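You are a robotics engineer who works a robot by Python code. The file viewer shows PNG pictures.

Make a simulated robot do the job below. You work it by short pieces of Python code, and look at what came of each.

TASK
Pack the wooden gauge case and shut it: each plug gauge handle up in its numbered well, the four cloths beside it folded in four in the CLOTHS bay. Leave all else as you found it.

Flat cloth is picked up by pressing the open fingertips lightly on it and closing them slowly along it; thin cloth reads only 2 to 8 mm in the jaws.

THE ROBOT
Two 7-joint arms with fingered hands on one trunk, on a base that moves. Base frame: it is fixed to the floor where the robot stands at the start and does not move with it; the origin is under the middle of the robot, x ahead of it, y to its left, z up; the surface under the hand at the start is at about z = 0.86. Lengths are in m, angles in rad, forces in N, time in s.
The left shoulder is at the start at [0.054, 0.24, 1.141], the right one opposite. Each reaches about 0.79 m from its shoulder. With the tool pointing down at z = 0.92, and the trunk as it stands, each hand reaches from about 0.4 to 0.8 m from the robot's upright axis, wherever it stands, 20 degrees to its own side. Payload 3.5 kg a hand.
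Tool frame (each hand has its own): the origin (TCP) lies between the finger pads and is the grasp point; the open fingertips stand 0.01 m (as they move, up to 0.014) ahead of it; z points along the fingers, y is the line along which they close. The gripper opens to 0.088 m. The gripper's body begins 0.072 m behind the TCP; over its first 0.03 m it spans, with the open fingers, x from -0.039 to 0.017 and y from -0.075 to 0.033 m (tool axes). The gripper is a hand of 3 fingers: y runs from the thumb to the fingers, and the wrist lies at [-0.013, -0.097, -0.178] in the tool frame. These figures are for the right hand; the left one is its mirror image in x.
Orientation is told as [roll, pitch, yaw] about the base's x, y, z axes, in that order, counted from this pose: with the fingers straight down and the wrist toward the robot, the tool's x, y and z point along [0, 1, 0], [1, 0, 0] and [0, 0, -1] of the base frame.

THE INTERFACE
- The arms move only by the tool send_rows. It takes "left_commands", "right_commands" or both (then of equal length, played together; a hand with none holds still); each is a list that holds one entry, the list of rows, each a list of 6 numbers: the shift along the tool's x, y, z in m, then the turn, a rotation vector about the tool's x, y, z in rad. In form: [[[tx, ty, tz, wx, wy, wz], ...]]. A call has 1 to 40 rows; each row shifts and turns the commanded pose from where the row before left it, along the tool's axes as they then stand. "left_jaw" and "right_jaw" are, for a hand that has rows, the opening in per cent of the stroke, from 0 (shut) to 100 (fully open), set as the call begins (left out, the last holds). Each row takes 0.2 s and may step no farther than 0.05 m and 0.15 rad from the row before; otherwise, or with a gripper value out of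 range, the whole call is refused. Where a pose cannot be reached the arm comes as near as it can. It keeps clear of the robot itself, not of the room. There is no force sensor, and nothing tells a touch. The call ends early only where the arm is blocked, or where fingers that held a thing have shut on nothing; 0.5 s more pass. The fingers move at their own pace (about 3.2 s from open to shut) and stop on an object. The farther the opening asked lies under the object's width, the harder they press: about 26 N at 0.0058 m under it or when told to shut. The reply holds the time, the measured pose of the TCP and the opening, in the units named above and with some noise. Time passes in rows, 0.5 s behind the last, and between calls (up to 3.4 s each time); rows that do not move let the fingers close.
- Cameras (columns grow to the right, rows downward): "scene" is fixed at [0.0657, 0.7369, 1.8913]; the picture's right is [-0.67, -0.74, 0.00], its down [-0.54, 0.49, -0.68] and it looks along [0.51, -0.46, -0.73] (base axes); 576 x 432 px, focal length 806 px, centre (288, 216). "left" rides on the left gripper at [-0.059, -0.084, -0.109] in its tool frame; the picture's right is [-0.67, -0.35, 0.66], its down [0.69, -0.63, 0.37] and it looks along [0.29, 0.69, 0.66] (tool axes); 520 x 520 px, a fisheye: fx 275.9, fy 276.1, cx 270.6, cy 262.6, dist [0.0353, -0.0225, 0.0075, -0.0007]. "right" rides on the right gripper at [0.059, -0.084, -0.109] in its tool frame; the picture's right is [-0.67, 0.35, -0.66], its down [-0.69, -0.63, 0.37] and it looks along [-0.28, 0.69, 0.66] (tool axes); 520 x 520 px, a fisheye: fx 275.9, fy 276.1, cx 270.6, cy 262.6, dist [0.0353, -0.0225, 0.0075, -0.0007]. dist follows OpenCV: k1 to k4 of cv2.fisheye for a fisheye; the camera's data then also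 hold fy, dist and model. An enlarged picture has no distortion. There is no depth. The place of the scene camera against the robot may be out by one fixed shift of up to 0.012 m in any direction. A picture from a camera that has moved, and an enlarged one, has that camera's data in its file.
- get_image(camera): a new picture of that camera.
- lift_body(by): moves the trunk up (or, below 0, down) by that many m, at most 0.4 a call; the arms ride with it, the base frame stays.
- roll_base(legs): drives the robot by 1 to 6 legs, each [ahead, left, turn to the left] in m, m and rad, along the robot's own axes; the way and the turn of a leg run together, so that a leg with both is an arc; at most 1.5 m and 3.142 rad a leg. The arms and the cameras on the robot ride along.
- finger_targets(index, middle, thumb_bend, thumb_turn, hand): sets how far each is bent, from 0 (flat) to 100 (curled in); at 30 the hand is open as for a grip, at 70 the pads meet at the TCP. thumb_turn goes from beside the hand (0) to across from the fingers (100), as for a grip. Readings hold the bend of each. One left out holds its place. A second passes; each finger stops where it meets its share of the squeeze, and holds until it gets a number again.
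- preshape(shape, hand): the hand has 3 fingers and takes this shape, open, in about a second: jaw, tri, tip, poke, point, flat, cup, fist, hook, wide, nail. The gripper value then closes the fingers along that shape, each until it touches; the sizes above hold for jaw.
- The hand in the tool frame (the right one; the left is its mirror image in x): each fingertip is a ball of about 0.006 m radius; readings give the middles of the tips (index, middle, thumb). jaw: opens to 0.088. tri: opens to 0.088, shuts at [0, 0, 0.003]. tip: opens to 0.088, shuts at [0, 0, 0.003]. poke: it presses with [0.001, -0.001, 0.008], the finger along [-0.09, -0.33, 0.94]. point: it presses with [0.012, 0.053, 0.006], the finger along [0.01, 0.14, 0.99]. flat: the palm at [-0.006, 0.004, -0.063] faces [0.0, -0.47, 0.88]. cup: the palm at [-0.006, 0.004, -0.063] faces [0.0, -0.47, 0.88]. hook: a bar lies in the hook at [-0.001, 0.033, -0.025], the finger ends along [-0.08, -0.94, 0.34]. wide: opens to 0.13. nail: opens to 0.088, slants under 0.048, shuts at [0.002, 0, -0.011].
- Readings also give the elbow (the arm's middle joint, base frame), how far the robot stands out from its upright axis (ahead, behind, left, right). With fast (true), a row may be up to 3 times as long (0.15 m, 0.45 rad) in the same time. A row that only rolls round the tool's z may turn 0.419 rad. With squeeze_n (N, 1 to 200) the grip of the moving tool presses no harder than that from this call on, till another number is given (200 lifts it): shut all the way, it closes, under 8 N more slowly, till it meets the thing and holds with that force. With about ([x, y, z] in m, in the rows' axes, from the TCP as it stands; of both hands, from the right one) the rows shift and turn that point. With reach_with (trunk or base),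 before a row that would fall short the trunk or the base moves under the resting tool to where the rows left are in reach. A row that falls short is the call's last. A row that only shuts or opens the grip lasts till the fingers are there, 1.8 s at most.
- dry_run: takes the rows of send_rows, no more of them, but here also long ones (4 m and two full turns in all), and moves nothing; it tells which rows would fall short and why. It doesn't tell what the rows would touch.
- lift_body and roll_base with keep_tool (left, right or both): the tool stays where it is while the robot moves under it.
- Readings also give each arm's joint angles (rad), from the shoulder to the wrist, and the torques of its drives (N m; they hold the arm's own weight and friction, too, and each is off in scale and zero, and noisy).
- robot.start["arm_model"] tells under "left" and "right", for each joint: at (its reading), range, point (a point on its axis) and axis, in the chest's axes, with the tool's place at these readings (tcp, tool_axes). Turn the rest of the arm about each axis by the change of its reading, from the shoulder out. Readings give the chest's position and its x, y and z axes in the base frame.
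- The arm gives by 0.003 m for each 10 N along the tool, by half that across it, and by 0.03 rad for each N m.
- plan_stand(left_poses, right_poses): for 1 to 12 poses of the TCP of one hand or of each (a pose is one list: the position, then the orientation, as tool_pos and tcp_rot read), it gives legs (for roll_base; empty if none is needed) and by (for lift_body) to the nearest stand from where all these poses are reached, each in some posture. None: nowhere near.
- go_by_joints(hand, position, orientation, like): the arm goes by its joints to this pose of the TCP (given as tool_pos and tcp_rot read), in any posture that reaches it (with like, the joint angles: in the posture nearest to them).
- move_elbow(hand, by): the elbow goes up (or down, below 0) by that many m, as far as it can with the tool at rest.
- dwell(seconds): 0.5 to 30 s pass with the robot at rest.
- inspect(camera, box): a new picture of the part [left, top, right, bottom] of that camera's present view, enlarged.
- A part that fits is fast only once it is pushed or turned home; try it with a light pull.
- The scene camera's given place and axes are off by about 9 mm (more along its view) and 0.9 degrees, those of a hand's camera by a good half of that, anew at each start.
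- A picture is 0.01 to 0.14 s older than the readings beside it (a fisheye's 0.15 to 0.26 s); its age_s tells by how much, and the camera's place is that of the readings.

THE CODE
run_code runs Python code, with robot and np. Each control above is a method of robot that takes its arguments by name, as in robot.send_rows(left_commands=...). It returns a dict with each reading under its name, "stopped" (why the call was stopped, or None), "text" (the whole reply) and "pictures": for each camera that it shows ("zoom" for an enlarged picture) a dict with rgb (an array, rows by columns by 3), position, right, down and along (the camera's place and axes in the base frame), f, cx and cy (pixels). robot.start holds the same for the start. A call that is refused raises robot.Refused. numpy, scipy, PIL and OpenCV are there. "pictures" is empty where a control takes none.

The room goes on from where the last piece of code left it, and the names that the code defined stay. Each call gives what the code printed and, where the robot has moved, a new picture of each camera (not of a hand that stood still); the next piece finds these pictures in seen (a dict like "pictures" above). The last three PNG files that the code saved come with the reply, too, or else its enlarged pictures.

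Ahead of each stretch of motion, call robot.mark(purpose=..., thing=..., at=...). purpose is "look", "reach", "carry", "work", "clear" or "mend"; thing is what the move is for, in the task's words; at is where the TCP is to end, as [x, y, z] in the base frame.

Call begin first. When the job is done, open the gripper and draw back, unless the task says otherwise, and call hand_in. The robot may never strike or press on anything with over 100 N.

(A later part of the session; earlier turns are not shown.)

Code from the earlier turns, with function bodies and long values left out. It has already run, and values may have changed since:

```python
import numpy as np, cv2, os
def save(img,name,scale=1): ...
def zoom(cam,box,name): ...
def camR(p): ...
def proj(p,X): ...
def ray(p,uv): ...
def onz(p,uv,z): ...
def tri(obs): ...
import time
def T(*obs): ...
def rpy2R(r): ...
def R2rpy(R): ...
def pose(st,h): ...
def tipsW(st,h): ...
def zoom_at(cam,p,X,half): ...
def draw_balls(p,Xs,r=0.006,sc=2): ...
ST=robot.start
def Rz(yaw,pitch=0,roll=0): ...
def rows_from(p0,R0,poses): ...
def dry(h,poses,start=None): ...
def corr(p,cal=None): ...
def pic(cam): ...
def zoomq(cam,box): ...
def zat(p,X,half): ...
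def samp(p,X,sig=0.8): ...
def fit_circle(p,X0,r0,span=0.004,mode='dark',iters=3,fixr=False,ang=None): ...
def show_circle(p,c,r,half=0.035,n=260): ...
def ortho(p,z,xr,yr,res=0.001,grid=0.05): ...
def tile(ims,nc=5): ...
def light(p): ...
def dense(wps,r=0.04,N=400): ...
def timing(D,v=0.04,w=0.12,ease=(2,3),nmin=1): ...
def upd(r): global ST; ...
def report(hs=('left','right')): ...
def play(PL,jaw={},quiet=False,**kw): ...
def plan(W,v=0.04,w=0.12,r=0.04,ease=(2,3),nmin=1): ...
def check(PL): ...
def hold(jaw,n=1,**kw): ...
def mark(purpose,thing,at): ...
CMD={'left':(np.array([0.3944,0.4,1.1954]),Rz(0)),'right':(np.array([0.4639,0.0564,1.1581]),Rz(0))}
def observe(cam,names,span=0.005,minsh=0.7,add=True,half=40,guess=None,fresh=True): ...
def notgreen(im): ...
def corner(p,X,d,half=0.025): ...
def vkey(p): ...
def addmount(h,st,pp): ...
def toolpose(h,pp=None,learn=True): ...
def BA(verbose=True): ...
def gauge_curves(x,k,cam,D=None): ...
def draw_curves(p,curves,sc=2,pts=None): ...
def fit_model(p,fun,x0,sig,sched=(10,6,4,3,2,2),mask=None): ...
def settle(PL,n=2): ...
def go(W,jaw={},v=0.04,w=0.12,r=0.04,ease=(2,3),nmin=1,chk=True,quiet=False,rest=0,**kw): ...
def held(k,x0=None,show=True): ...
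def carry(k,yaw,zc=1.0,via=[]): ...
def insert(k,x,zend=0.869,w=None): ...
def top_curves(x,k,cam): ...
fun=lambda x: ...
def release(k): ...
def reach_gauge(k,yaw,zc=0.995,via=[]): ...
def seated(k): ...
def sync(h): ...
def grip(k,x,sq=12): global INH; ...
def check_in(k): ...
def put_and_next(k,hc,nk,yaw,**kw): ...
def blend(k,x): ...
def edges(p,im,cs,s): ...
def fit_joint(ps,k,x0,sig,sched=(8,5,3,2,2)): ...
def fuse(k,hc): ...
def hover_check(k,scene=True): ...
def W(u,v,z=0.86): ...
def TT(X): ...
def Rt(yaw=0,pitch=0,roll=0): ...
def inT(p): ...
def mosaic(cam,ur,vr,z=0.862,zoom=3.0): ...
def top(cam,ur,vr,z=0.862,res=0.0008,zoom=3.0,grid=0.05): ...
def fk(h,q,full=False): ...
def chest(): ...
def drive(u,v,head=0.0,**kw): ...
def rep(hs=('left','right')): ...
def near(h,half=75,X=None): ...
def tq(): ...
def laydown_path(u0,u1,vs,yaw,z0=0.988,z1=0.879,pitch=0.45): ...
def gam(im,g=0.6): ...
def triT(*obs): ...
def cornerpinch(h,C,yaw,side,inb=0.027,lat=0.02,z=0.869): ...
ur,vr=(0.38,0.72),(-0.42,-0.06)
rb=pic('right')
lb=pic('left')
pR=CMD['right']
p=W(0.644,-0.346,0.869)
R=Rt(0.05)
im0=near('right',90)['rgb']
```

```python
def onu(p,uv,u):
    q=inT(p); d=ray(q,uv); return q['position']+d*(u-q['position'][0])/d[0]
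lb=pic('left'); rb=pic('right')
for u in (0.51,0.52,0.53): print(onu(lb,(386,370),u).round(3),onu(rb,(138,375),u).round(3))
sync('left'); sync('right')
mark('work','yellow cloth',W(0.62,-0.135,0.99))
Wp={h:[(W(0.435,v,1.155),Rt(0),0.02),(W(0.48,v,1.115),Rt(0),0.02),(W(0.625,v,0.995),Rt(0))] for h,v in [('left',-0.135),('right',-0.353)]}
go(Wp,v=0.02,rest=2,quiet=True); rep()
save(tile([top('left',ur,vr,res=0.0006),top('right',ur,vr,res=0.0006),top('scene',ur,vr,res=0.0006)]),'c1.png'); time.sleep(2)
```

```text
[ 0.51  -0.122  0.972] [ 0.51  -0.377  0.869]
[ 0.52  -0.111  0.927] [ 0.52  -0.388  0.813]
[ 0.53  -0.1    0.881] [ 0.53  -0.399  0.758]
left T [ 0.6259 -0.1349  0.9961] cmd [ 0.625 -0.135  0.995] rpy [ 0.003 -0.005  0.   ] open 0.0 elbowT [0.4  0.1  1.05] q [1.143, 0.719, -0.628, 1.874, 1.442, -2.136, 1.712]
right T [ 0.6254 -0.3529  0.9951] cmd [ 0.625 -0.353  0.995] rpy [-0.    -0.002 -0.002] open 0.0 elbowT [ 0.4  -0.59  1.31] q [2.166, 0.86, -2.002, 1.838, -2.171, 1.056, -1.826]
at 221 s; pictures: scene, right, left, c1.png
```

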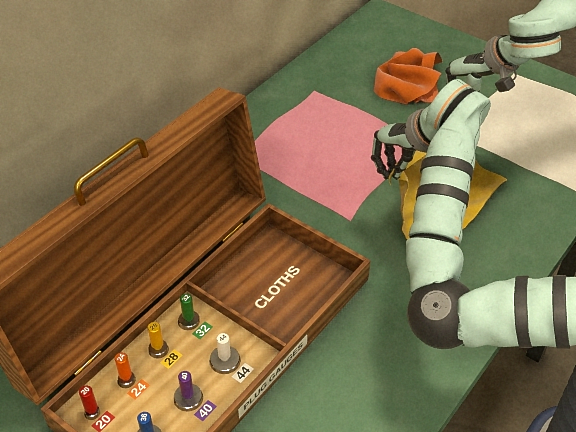

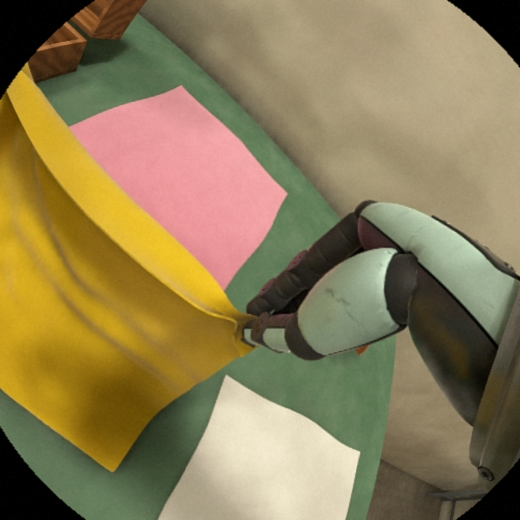

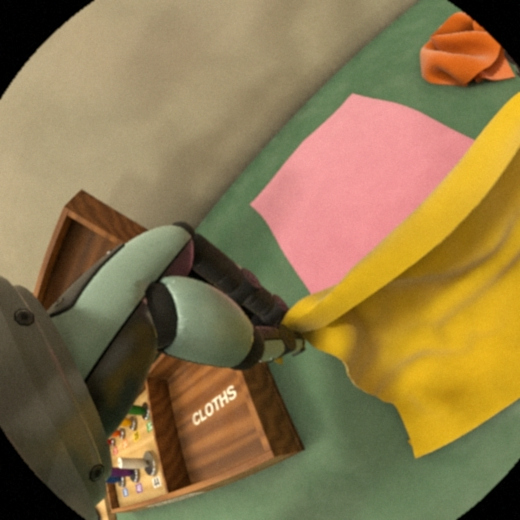

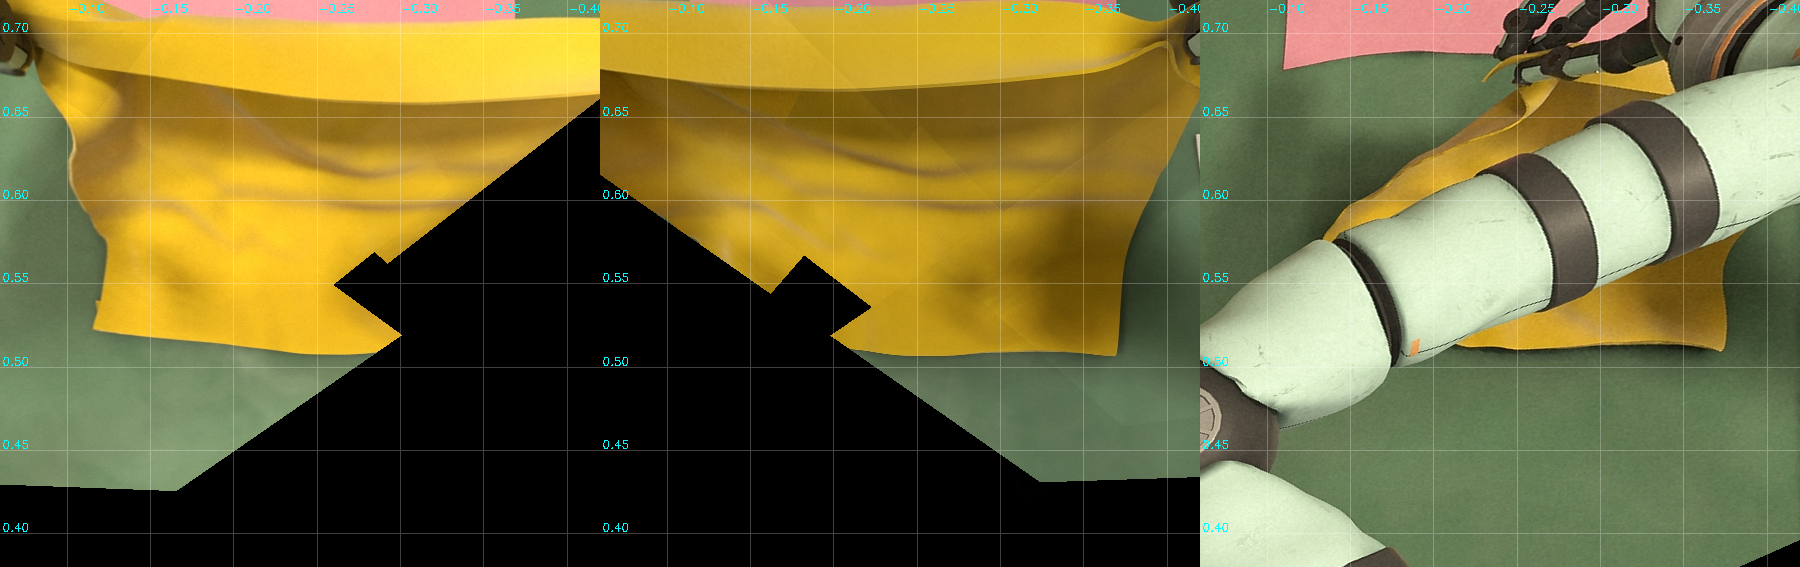

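```python
lb=pic('left'); rb=pic('right'); sb=pic('scene')
save(tile([gam(zat(lb,W(0.53,-0.125,0.863),44)['rgb'],0.8),gam(zat(rb,W(0.52,-0.36,0.863),44)['rgb'],0.7),gam(zat(sb,W(0.52,-0.31,0.863),38)['rgb'],0.8)],3),'c2.png',1.25); time.sleep(1)
```

```text
at 221 s; pictures: none, as the robot has not moved
```

View /workdir/runs/start0/c2.png

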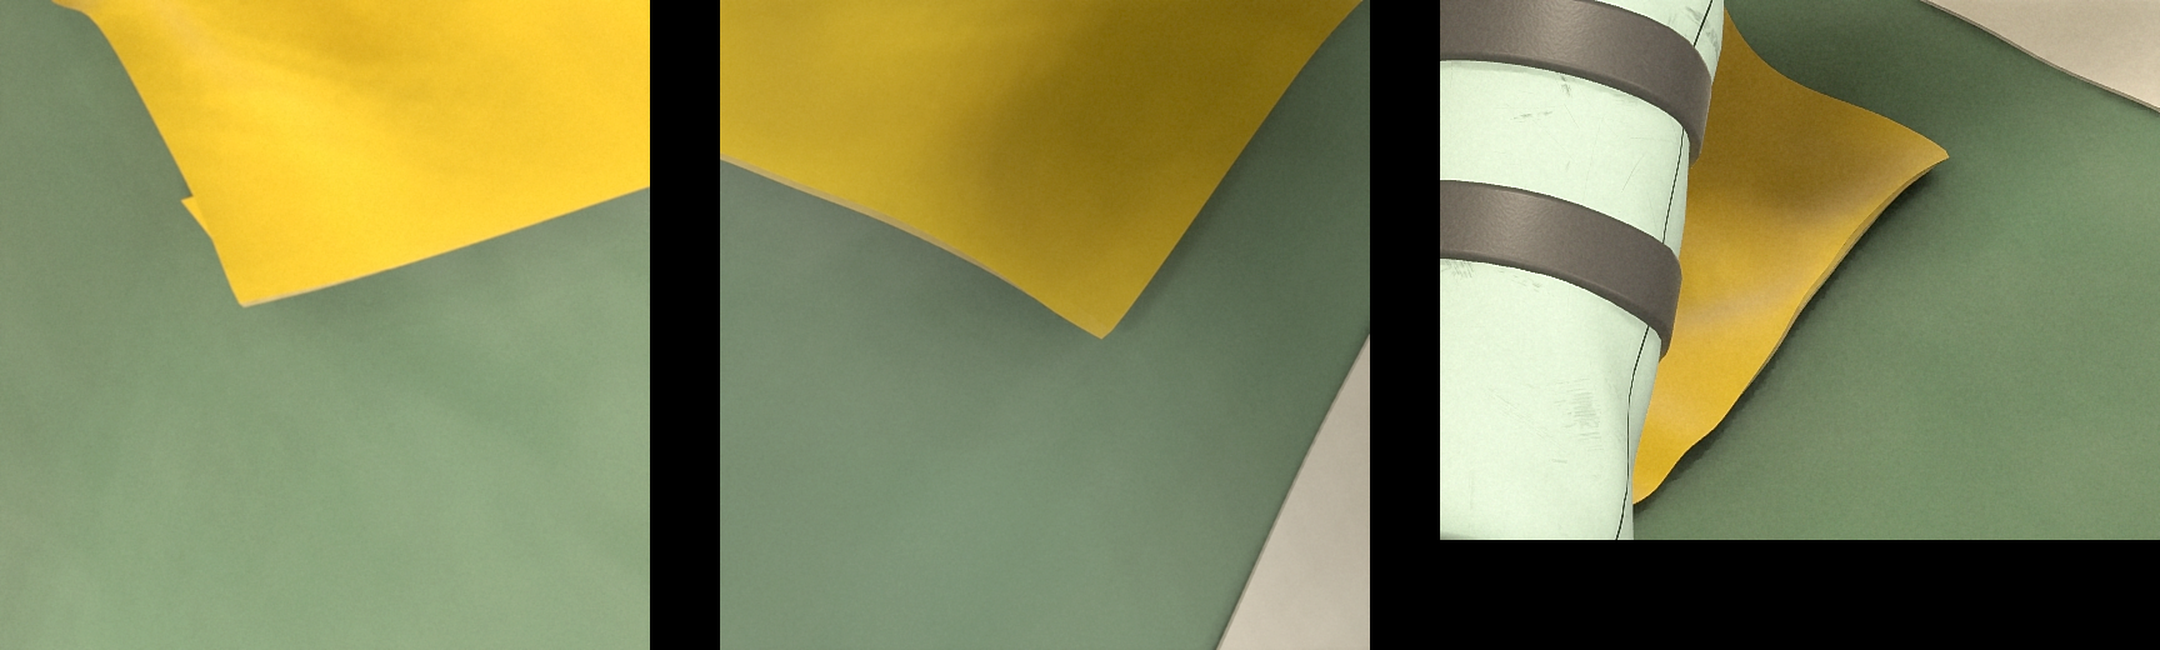

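```python
sync('left'); sync('right')
Wp={h:[(W(0.52,v,1.15),Rt(0,0.1),0.05),(W(0.33,v,1.15),Rt(0,0.55),0.03),(W(0.33,v,1.045),Rt(0,0.55),0.03),(W(0.44,v,1.0),Rt(0,0.3),0.04),(W(0.60,v,0.99),Rt(0))] for h,v in [('left',-0.135),('right',-0.353)]}
PL=plan(Wp,v=0.028); print(len(PL['left']),check(PL))
```

```text
29 True
at 221 s; pictures: scene
```

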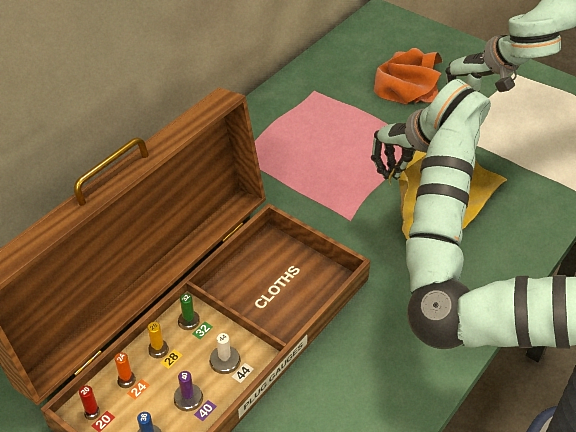

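```python
Wp={h:[(W(0.52,v,1.15),Rt(0,0.1),0.05),(W(0.318,v,1.15),Rt(0,0.6),0.025),(W(0.318,v,1.04),Rt(0,0.6),0.03),(W(0.44,v,1.0),Rt(0,0.3),0.04),(W(0.60,v,0.99),Rt(0))] for h,v in [('left',-0.135),('right',-0.353)]}
mark('mend','yellow cloth',W(0.60,-0.135,0.99))
go(Wp,v=0.028,rest=2,quiet=True); rep()
ur,vr=(0.36,0.70),(-0.42,-0.06)
save(tile([top('left',ur,vr,res=0.0006),top('right',ur,vr,res=0.0006),top('scene',ur,vr,res=0.0006)]),'c1.png')
```

```text
left T [ 0.6001 -0.1343  0.99  ] cmd [ 0.6   -0.135  0.99 ] rpy [-0.005  0.     0.003] open 0.0 elbowT [0.39 0.1  1.03] q [1.066, 0.691, -0.567, 1.981, 1.482, -2.267, 1.803]
right T [ 0.6009 -0.3525  0.9896] cmd [ 0.6   -0.353  0.99 ] rpy [ 0.005 -0.002  0.002] open 0.0 elbowT [ 0.39 -0.58  1.33] q [2.241, 0.855, -2.087, 1.941, -2.192, 1.009, -1.689]
at 228 s; pictures: scene, right, left, c1.png
```

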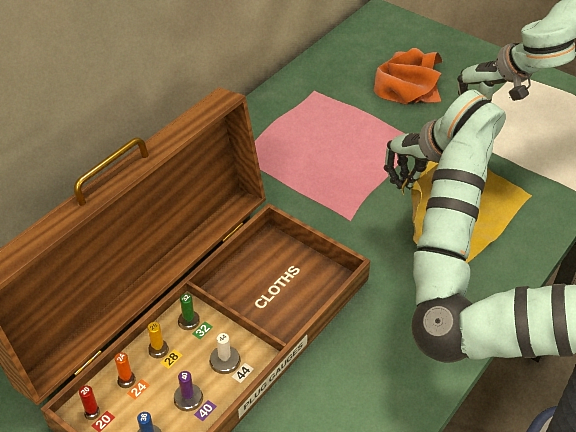

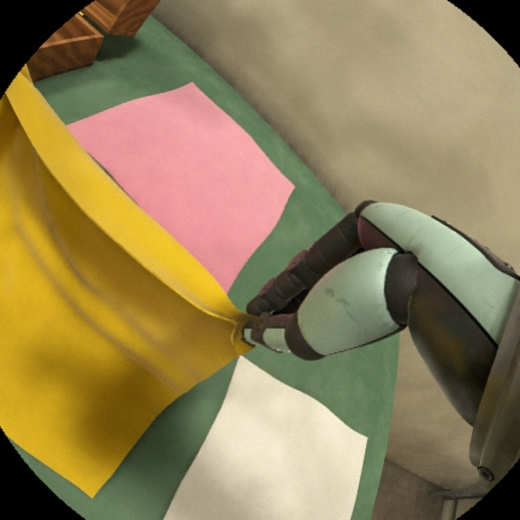

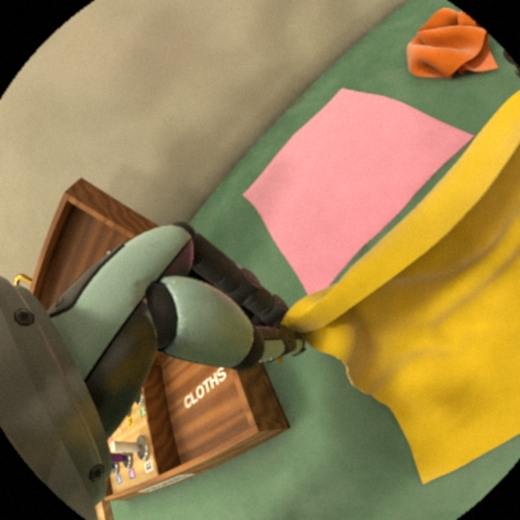

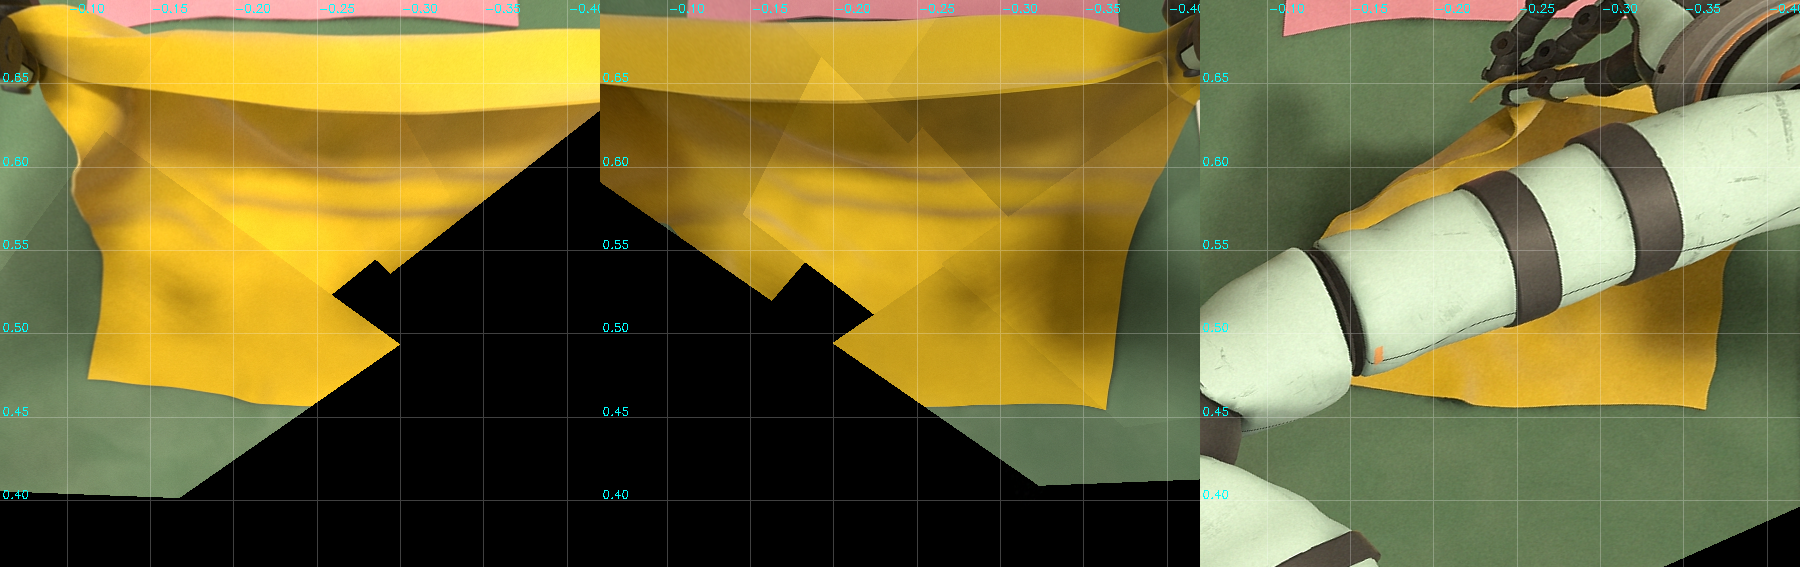

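```python
sync('left'); sync('right')
Wp={h:[(W(0.595+d,v,0.965),Rt(yaw),0.015),(W(0.555+d,v,0.95),Rt(yaw),0.02),(W(0.515+d,v,0.918),Rt(yaw),0.02),(W(0.488+d,v,0.876),Rt(yaw))] for h,v,d,yaw in [('left',-0.136,0.008,-0.05),('right',-0.353,-0.008,-0.05)]}
mark('work','yellow cloth',Wp['left'][-1][0])
go(Wp,v=0.018,rest=2,quiet=True); rep()
save(tile([top('left',ur,vr,res=0.0006),top('right',ur,vr,res=0.0006),top('scene',ur,vr,res=0.0006)]),'c1.png')
save(tile([gam(near('left',90)['rgb'],0.8),gam(near('right',90)['rgb'],0.7),gam(near('left',40,CMD['right'][0])['rgb'],0.8)]),'c2.png',1.2)
```

```text
left T [ 0.496  -0.1357  0.8751] cmd [ 0.496 -0.136  0.876] rpy [ 0.    -0.003 -0.047] open 0.0 elbowT [0.31 0.13 0.95] q [0.686, 0.709, -0.717, 2.307, 1.129, -2.161, 1.838]
right T [ 0.479  -0.3529  0.8766] cmd [ 0.48  -0.353  0.876] rpy [-0.     0.005 -0.049] open 0.0 elbowT [ 0.42 -0.55  1.27] q [2.066, 0.686, -2.166, 2.3, -2.761, 1.332, -1.117]
at 231 s; pictures: scene, right, left, c1.png, c2.png
```

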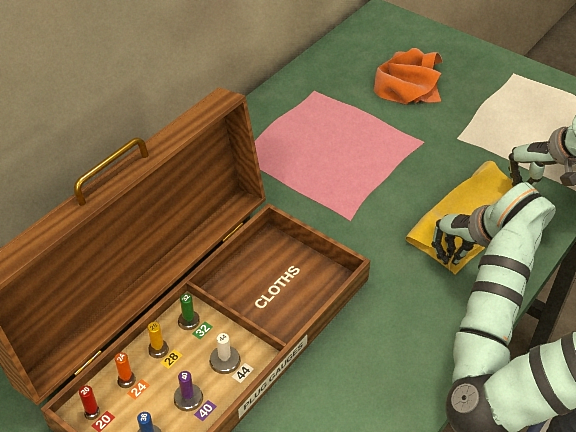

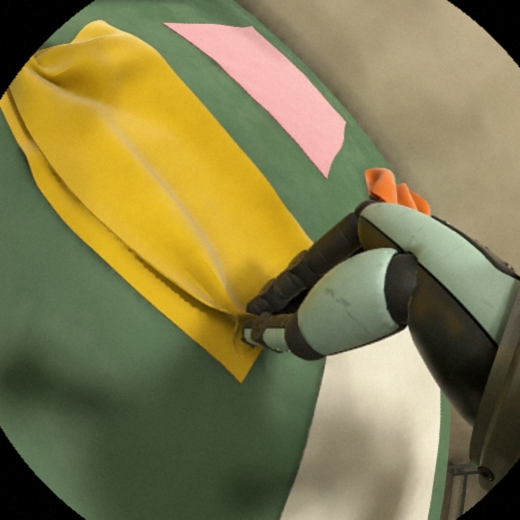

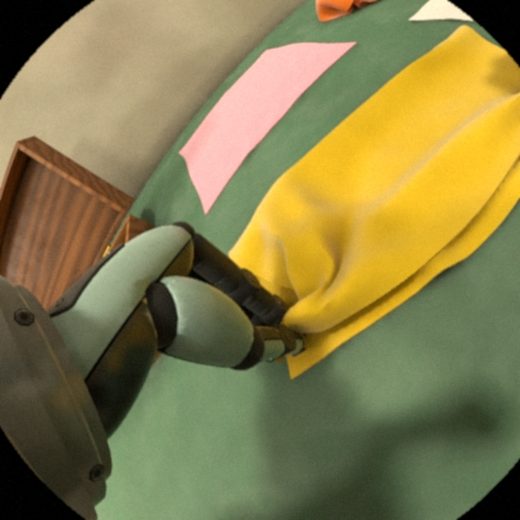

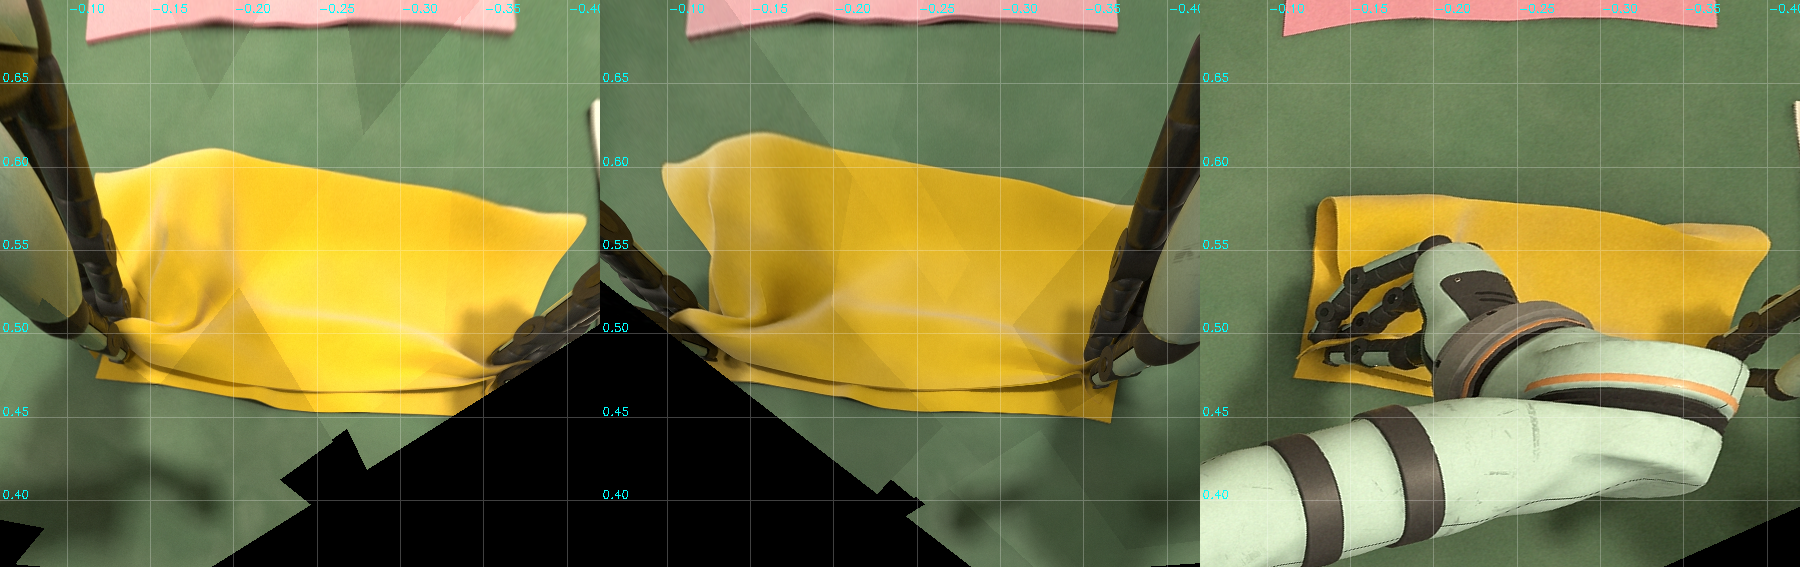

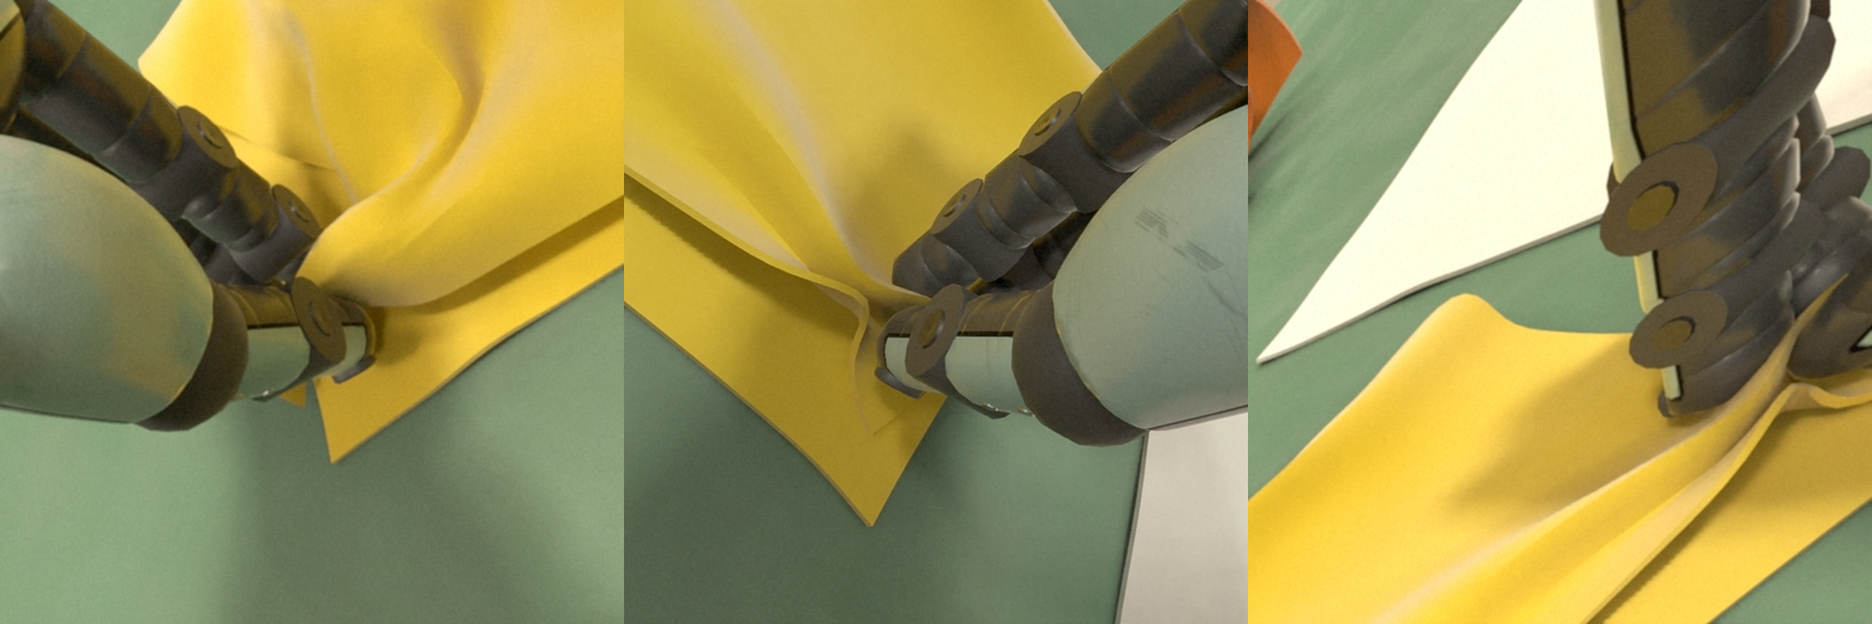

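```python
sync('left'); sync('right')
mark('work','yellow cloth',W(0.49,-0.136,0.8705))
go({'left':[(W(0.490,-0.136,0.8705),Rt(-0.05))],'right':[(W(0.470,-0.353,0.8705),Rt(-0.05))]},v=0.01,quiet=True)
hold({'left':32,'right':32},1,quiet=True)
pL,pR=CMD['left'],CMD['right']
Wp={'left':[(pL[0]+[0,0,0.05],pL[1],0.03),(W(0.525,-0.243,0.945),Rt(-1.5708-0.06))],
    'right':[(pR[0]+[0,0,0.05],pR[1],0.03),(W(0.52,-0.48,0.98),Rt(0.6))]}
mark('reach','yellow cloth',Wp['left'][-1][0])
go(Wp,jaw={'left':56,'right':52},rest=2,quiet=True); rep()
save(tile([top('left',ur,vr,res=0.0006),top('right',ur,vr,res=0.0006),top('scene',ur,vr,res=0.0006)]),'c1.png')
save(tile([gam(near('left',140,W(0.52,-0.22,0.87))['rgb'],0.8),gam(near('right',90,W(0.52,-0.28,0.87))['rgb'],0.7)]),'c2.png',1.7)
```

```text
left T [ 0.5241 -0.2438  0.9455] cmd [ 0.525 -0.243  0.945] rpy [-0.005  0.004 -1.632] open 0.048 elbowT [0.39 0.06 0.99] q [1.014, 0.496, -0.538, 1.765, 1.962, -1.897, 0.098]
right T [ 0.5199 -0.4803  0.9809] cmd [ 0.52 -0.48  0.98] rpy [-0.003 -0.005  0.597] open 0.0439 elbowT [ 0.28 -0.73  1.3 ] q [2.281, 1.485, -2.309, 2.255, -2.002, 0.546, -2.534]
at 238 s; pictures: scene, right, left, c1.png, c2.png
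```

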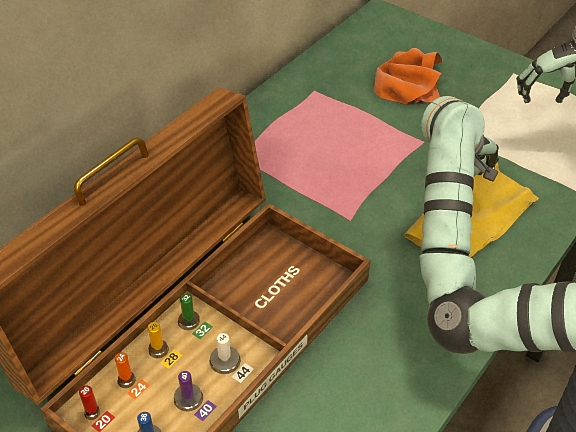

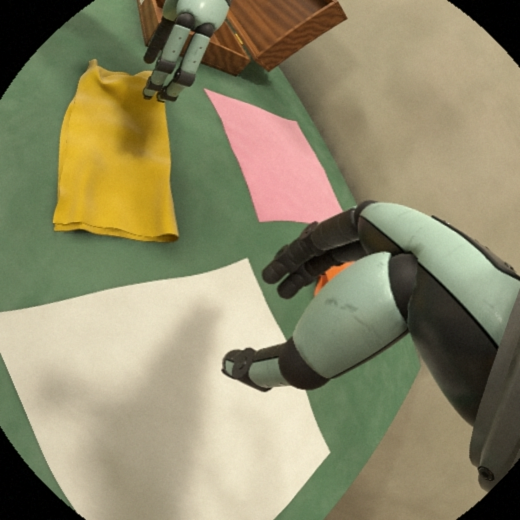

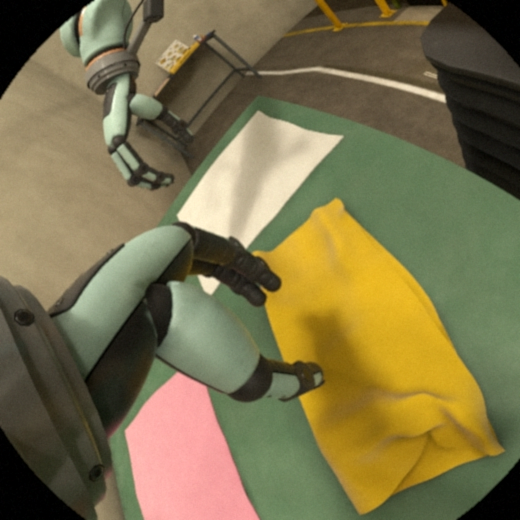

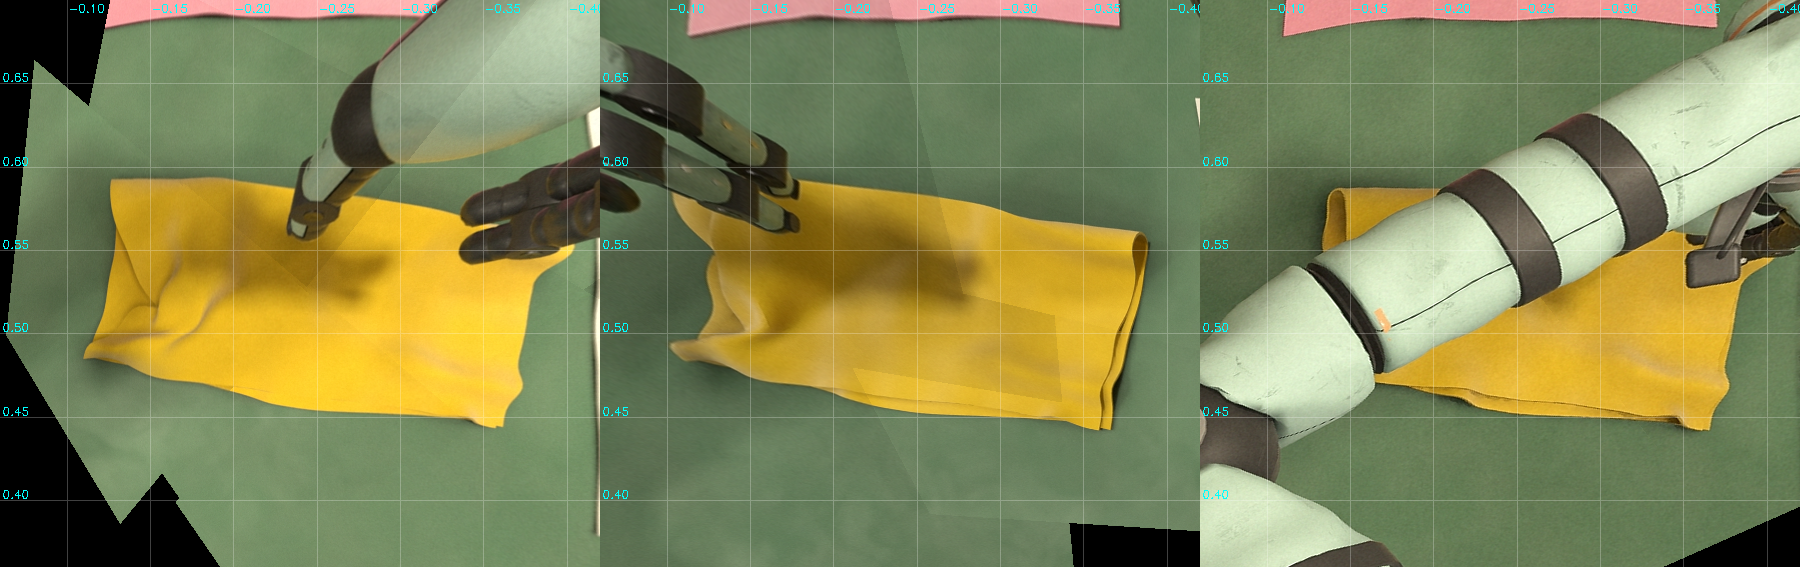

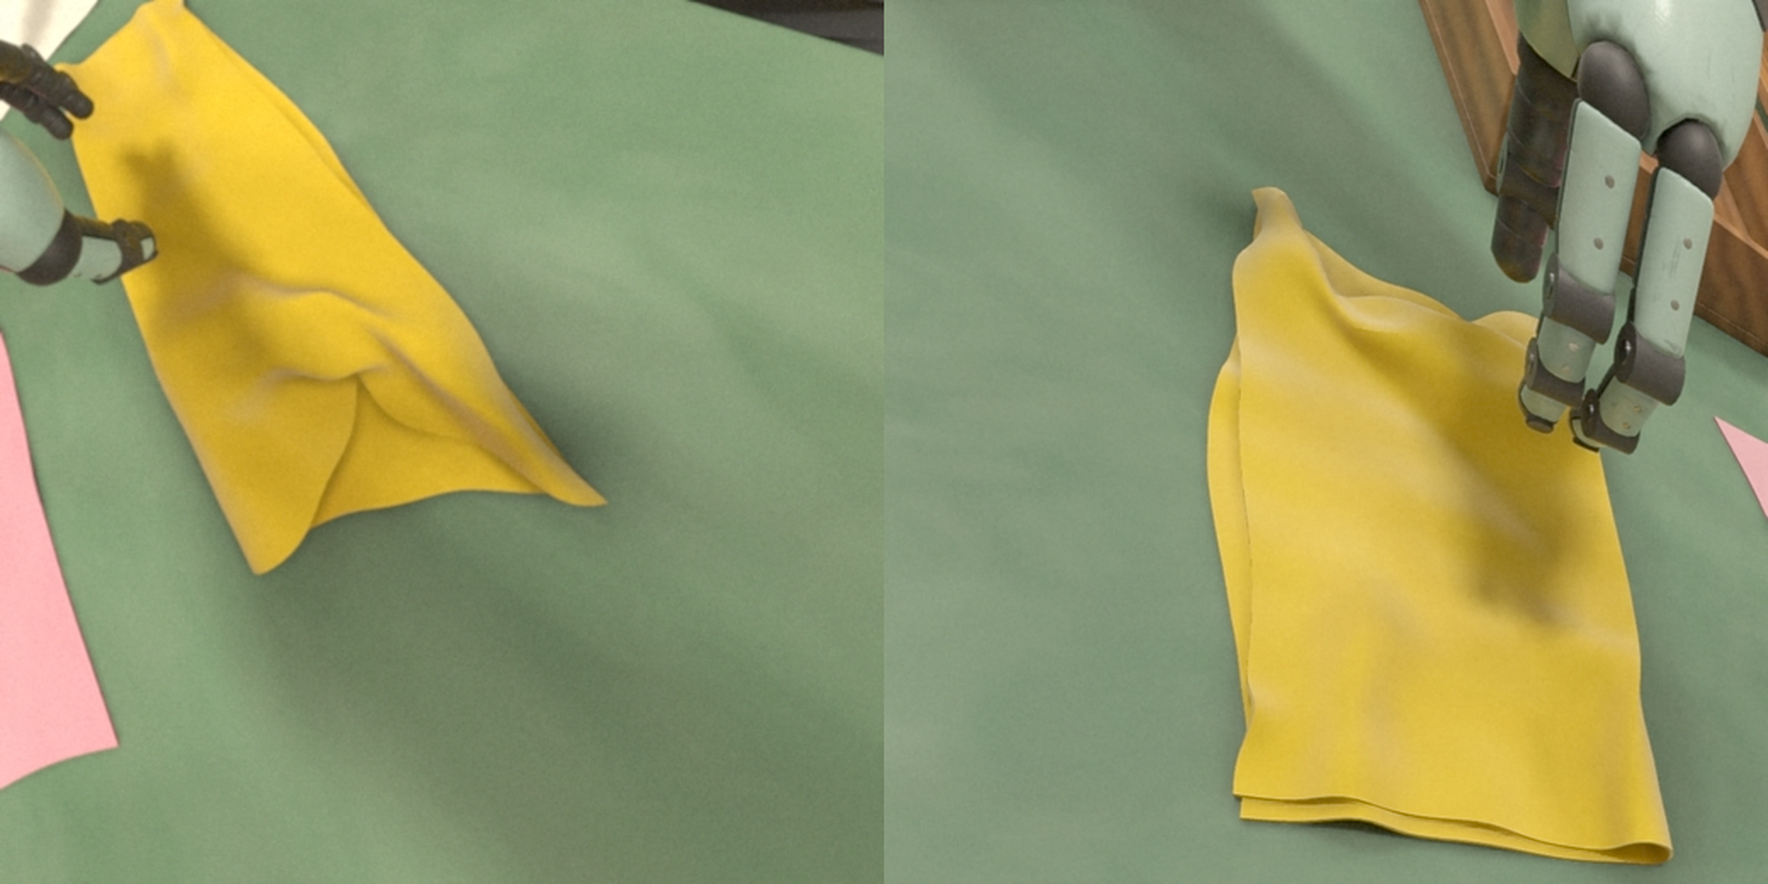

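```python
rep()
p=pic('scene')
save(p['rgb'],'scene_now.png',2)
```

```text
left T [ 0.5241 -0.2438  0.9455] cmd [ 0.525 -0.243  0.945] rpy [-0.005  0.004 -1.632] open 0.048 elbowT [0.39 0.06 0.99] q [1.014, 0.496, -0.538, 1.765, 1.962, -1.897, 0.098]
right T [ 0.5199 -0.4803  0.9809] cmd [ 0.52 -0.48  0.98] rpy [-0.003 -0.005  0.597] open 0.0439 elbowT [ 0.28 -0.73  1.3 ] q [2.281, 1.485, -2.309, 2.255, -2.002, 0.546, -2.534]
at 238 s; pictures: scene_now.png
```

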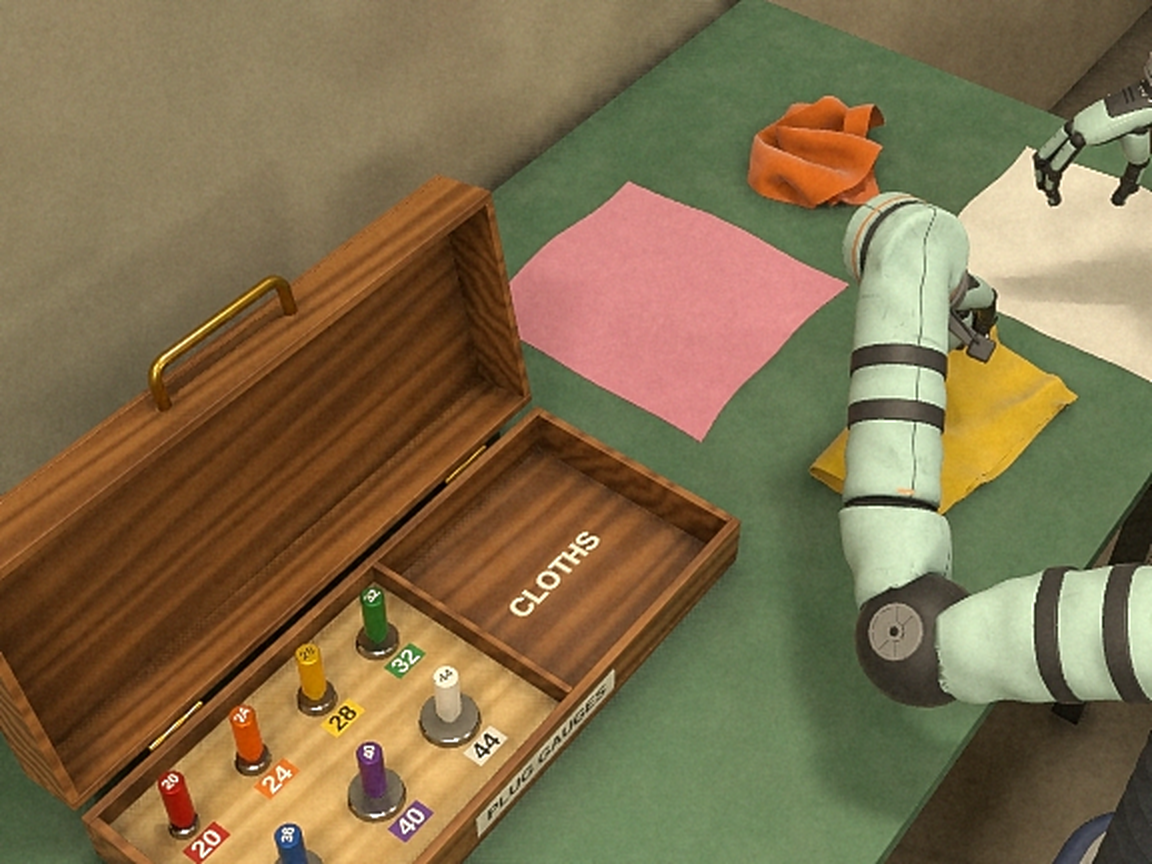

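```python
a=top('right',(0.38,0.66),(-0.44,-0.06)); 
b=top('left',(0.38,0.66),(-0.44,-0.06))
save(tile([a,b]) if False else np.concatenate([a,b],1),'y_top.png',1.6)
save(np.concatenate([pic('left')['rgb'],pic('right')['rgb']],1),'hands.png',1.5)
```

```text
at 238 s; pictures: y_top.png, hands.png
```

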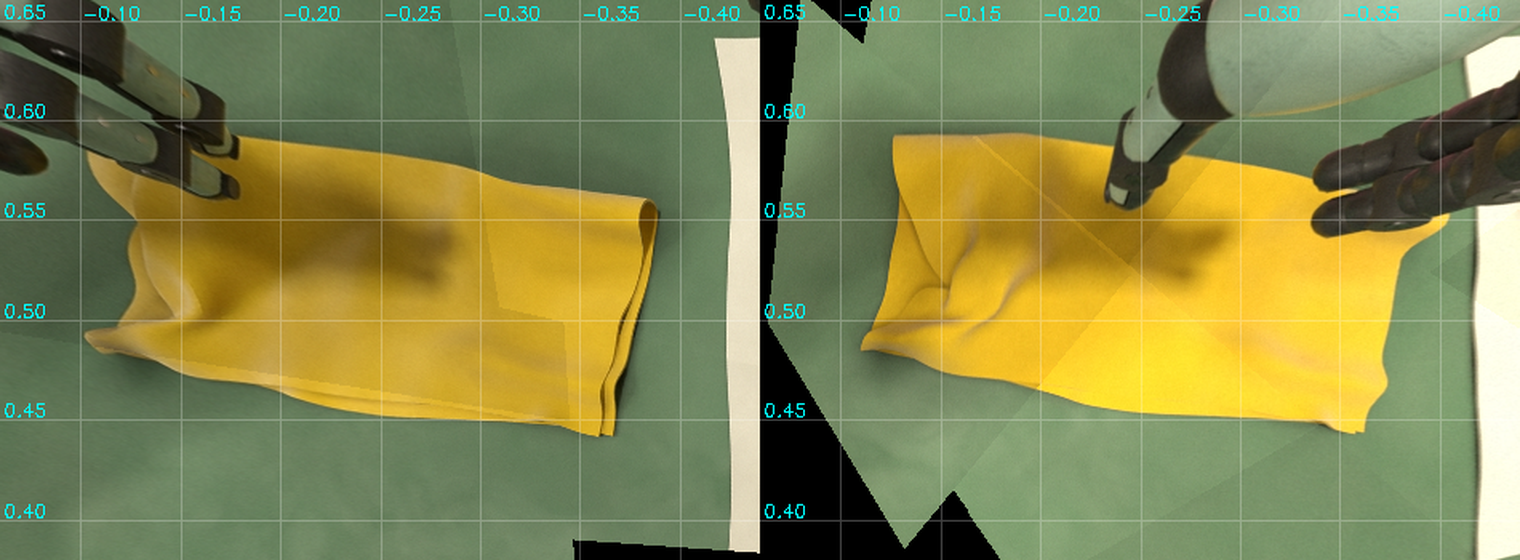

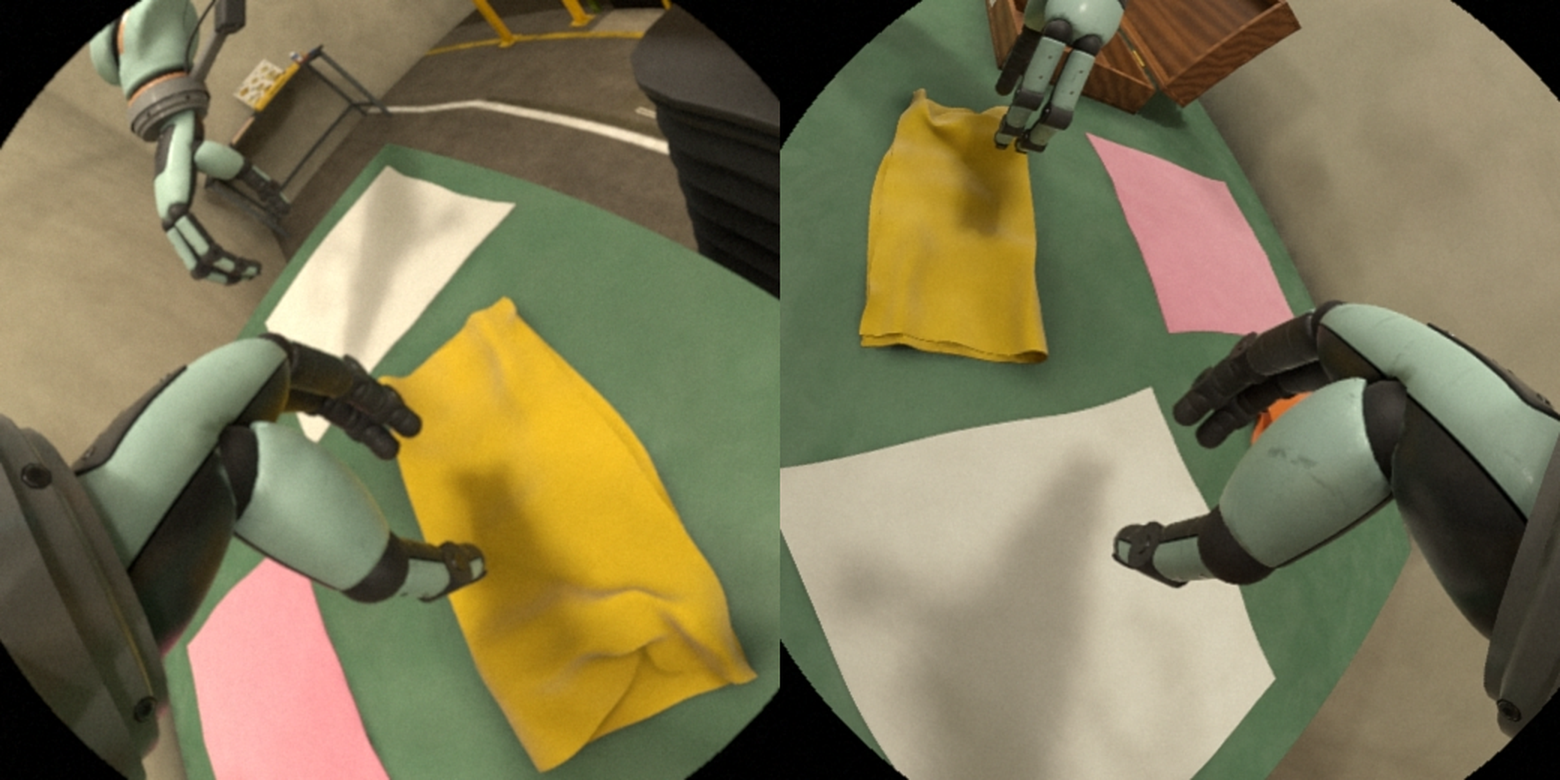

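```python
def drytest(Wp,**kw):
    PL=plan(Wp,**kw); n=len(next(iter(PL.values()))); k=max(1,int(np.ceil(n/40)))
    idx=list(range(n-1,-1,-k))[::-1]
    r=robot.dry_run(**{h+'_commands':[rows_from(*CMD[h],[pl[i] for i in idx])] for h,pl in PL.items()})
    print(n,len(idx),r['text'][:600]); return r
pick=[(W(0.52,-0.247,0.8685),Rt(-1.69),0.0),(W(0.52,-0.247,1.0),Rt(-1.69),0.03)]
for pitch in (0.0,0.2,0.35):
    print('front, pitch',pitch)
    drytest({'left':pick+[(W(0.53,0.09,0.99),Rt(0),0.03),(W(0.64,0.09,0.95),Rt(0,pitch*0.5),0.03),(W(0.742,0.09,0.887),Rt(0,pitch))]})
print('right wall thumb leading')
drytest({'left':pick+[(W(0.686,-0.07,0.99),Rt(-1.57),0.03),(W(0.686,0.04,0.95),Rt(-1.57),0.03),(W(0.686,0.142,0.887),Rt(-1.57))]})
print(robot.start['arm_model']['left'])
```

```text
front, pitch 0.0
27 27 every row is in reach
left fingertips at the last pose, as now bent (base frame): [[0.748, 0.215, 0.885], [0.746, 0.229, 0.885], [0.686, 0.21, 0.885]]
front, pitch 0.2
27 27 every row is in reach
left fingertips at the last pose, as now bent (base frame): [[0.747, 0.215, 0.879], [0.744, 0.228, 0.879], [0.686, 0.209, 0.891]]
front, pitch 0.35
27 27 every row is in reach
left fingertips at the last pose, as now bent (base frame): [[0.745, 0.214, 0.874], [0.743, 0.228, 0.874], [0.687, 0.209, 0.896]]
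right wall thumb leading
20 20 left hand would fall short: row 17, 18, 19, 20 (row 17: the arm is stretched; short by 0.02 m and 0.0 rad; the last pose is in reach with the trunk moved by -0.1 m; with reach_with the robot looks for a place from which the rows are in reach)
left fingertips at the last pose, as now bent (base frame): [[0.653, 0.225, 0.885], [0.666, 0.227, 0.885], [0.647, 0.287, 0.885]]
{'at': [0.0857, 1.76837, 0.76149, 1.95425, 2.32042, -1.90154, 1.14459], 'range': [[-1.15192, 2.96706], [-0.40143, 2.56563], [-2.56563, 2.56563], [0.03491, 2.51327], [-2.86234, 2.86234], [-2.86234, 2.86234], [-3.00197, 3.00197]], 'point': [[0.0369, 0.1711, 0.0012], [0.0386, 0.2384, 0.0014], [0.0393, 0.327, 0.0193], [0.0601, 0.5291, 0.0823], [0.1232, 0.5071, 0.1511], [0.2417, 0.408, 0.2691], [0.2809, 0.4082, 0.2306]], 'axis': [[0.001, -0.9548, -0.2971], [0.9961, -0.0252, 0.0842], [-0.008, -0.9801, -0.1984], [0.7507, 0.1252, -0.6486], [-0.6096, 0.5096, -0.6072], [-0.9092, -0.3584, -0.2118], [-0.7124, -0.003, 0.7017]], 'slides': [False, False, False, False, False, False, False], 'tcp': [0.3636, 0.396, 0.1074], 'tool_axes': [[-0.0012, 1.0, 0.0031], [0.9892, 0.0008, 0.1466], [0.1466, 0.0032, -0.9892]]}
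at 238 s; pictures: scene
```

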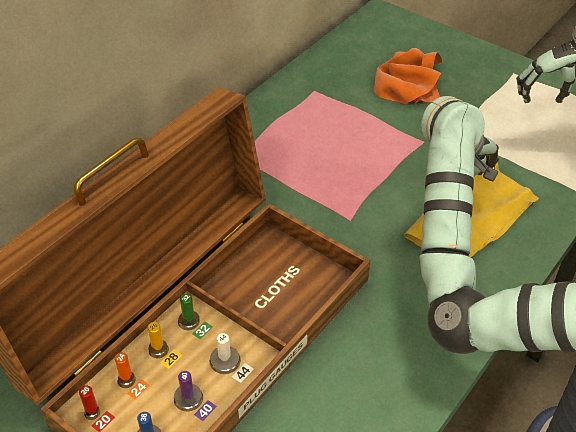

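```python
Pp=W(0.519,-0.244,0.8685)
mark('reach','yellow cloth',Pp)
go({'left':[(W(0.519,-0.244,0.90),Rt(-1.69),0.01),(Pp,Rt(-1.69))]},v=0.03,ease=(1,3))
hold({'left':0},11,squeeze_n=7)
mark('carry','yellow cloth',W(0.742,0.09,0.887))
go({'left':[(W(0.519,-0.244,1.005),Rt(-1.69))]},v=0.025,ease=(3,2),rest=1,squeeze_n=10)
rep(('left',))
r_=pic('right'); 
save(np.concatenate([zat(r_,W(0.519,-0.244,0.94),75)['rgb'],near('left',130)['rgb']],1),'y_lift.png',1.4)
```

```text
left pos [ 0.5525 -0.1524  0.8704] rpy [-0.003 -0.002 -1.524] err mm [-0.7 -1.2  1.9] rot err [-0.002  0.003 -0.007] open 0.048 elbow [0.343, 0.107, 0.949]
t 239.4 stopped None
left pos [ 0.5523 -0.1528  0.8715] rpy [-0.004  0.002 -1.524] err mm [-0.9 -1.6  3. ] rot err [ 0.002  0.004 -0.007] open 0.0 elbow [0.344, 0.1069, 0.95]
t 244.0 stopped None
left pos [ 0.5528 -0.1523  1.0048] rpy [-0.004  0.003 -1.522] err mm [-0.4 -1.1 -0.2] rot err [ 0.003  0.004 -0.005] open 0.0 elbow [0.393, 0.129, 1.038]
t 246.0 stopped None
left T [ 0.5184 -0.245   1.0048] cmd [ 0.519 -0.244  1.005] rpy [-0.004  0.003 -1.695] open 0.0 elbowT [0.41 0.06 1.04] q [1.161, 0.555, -0.552, 1.766, 2.138, -1.932, 0.157]
at 246 s; pictures: scene, left, y_lift.png
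```

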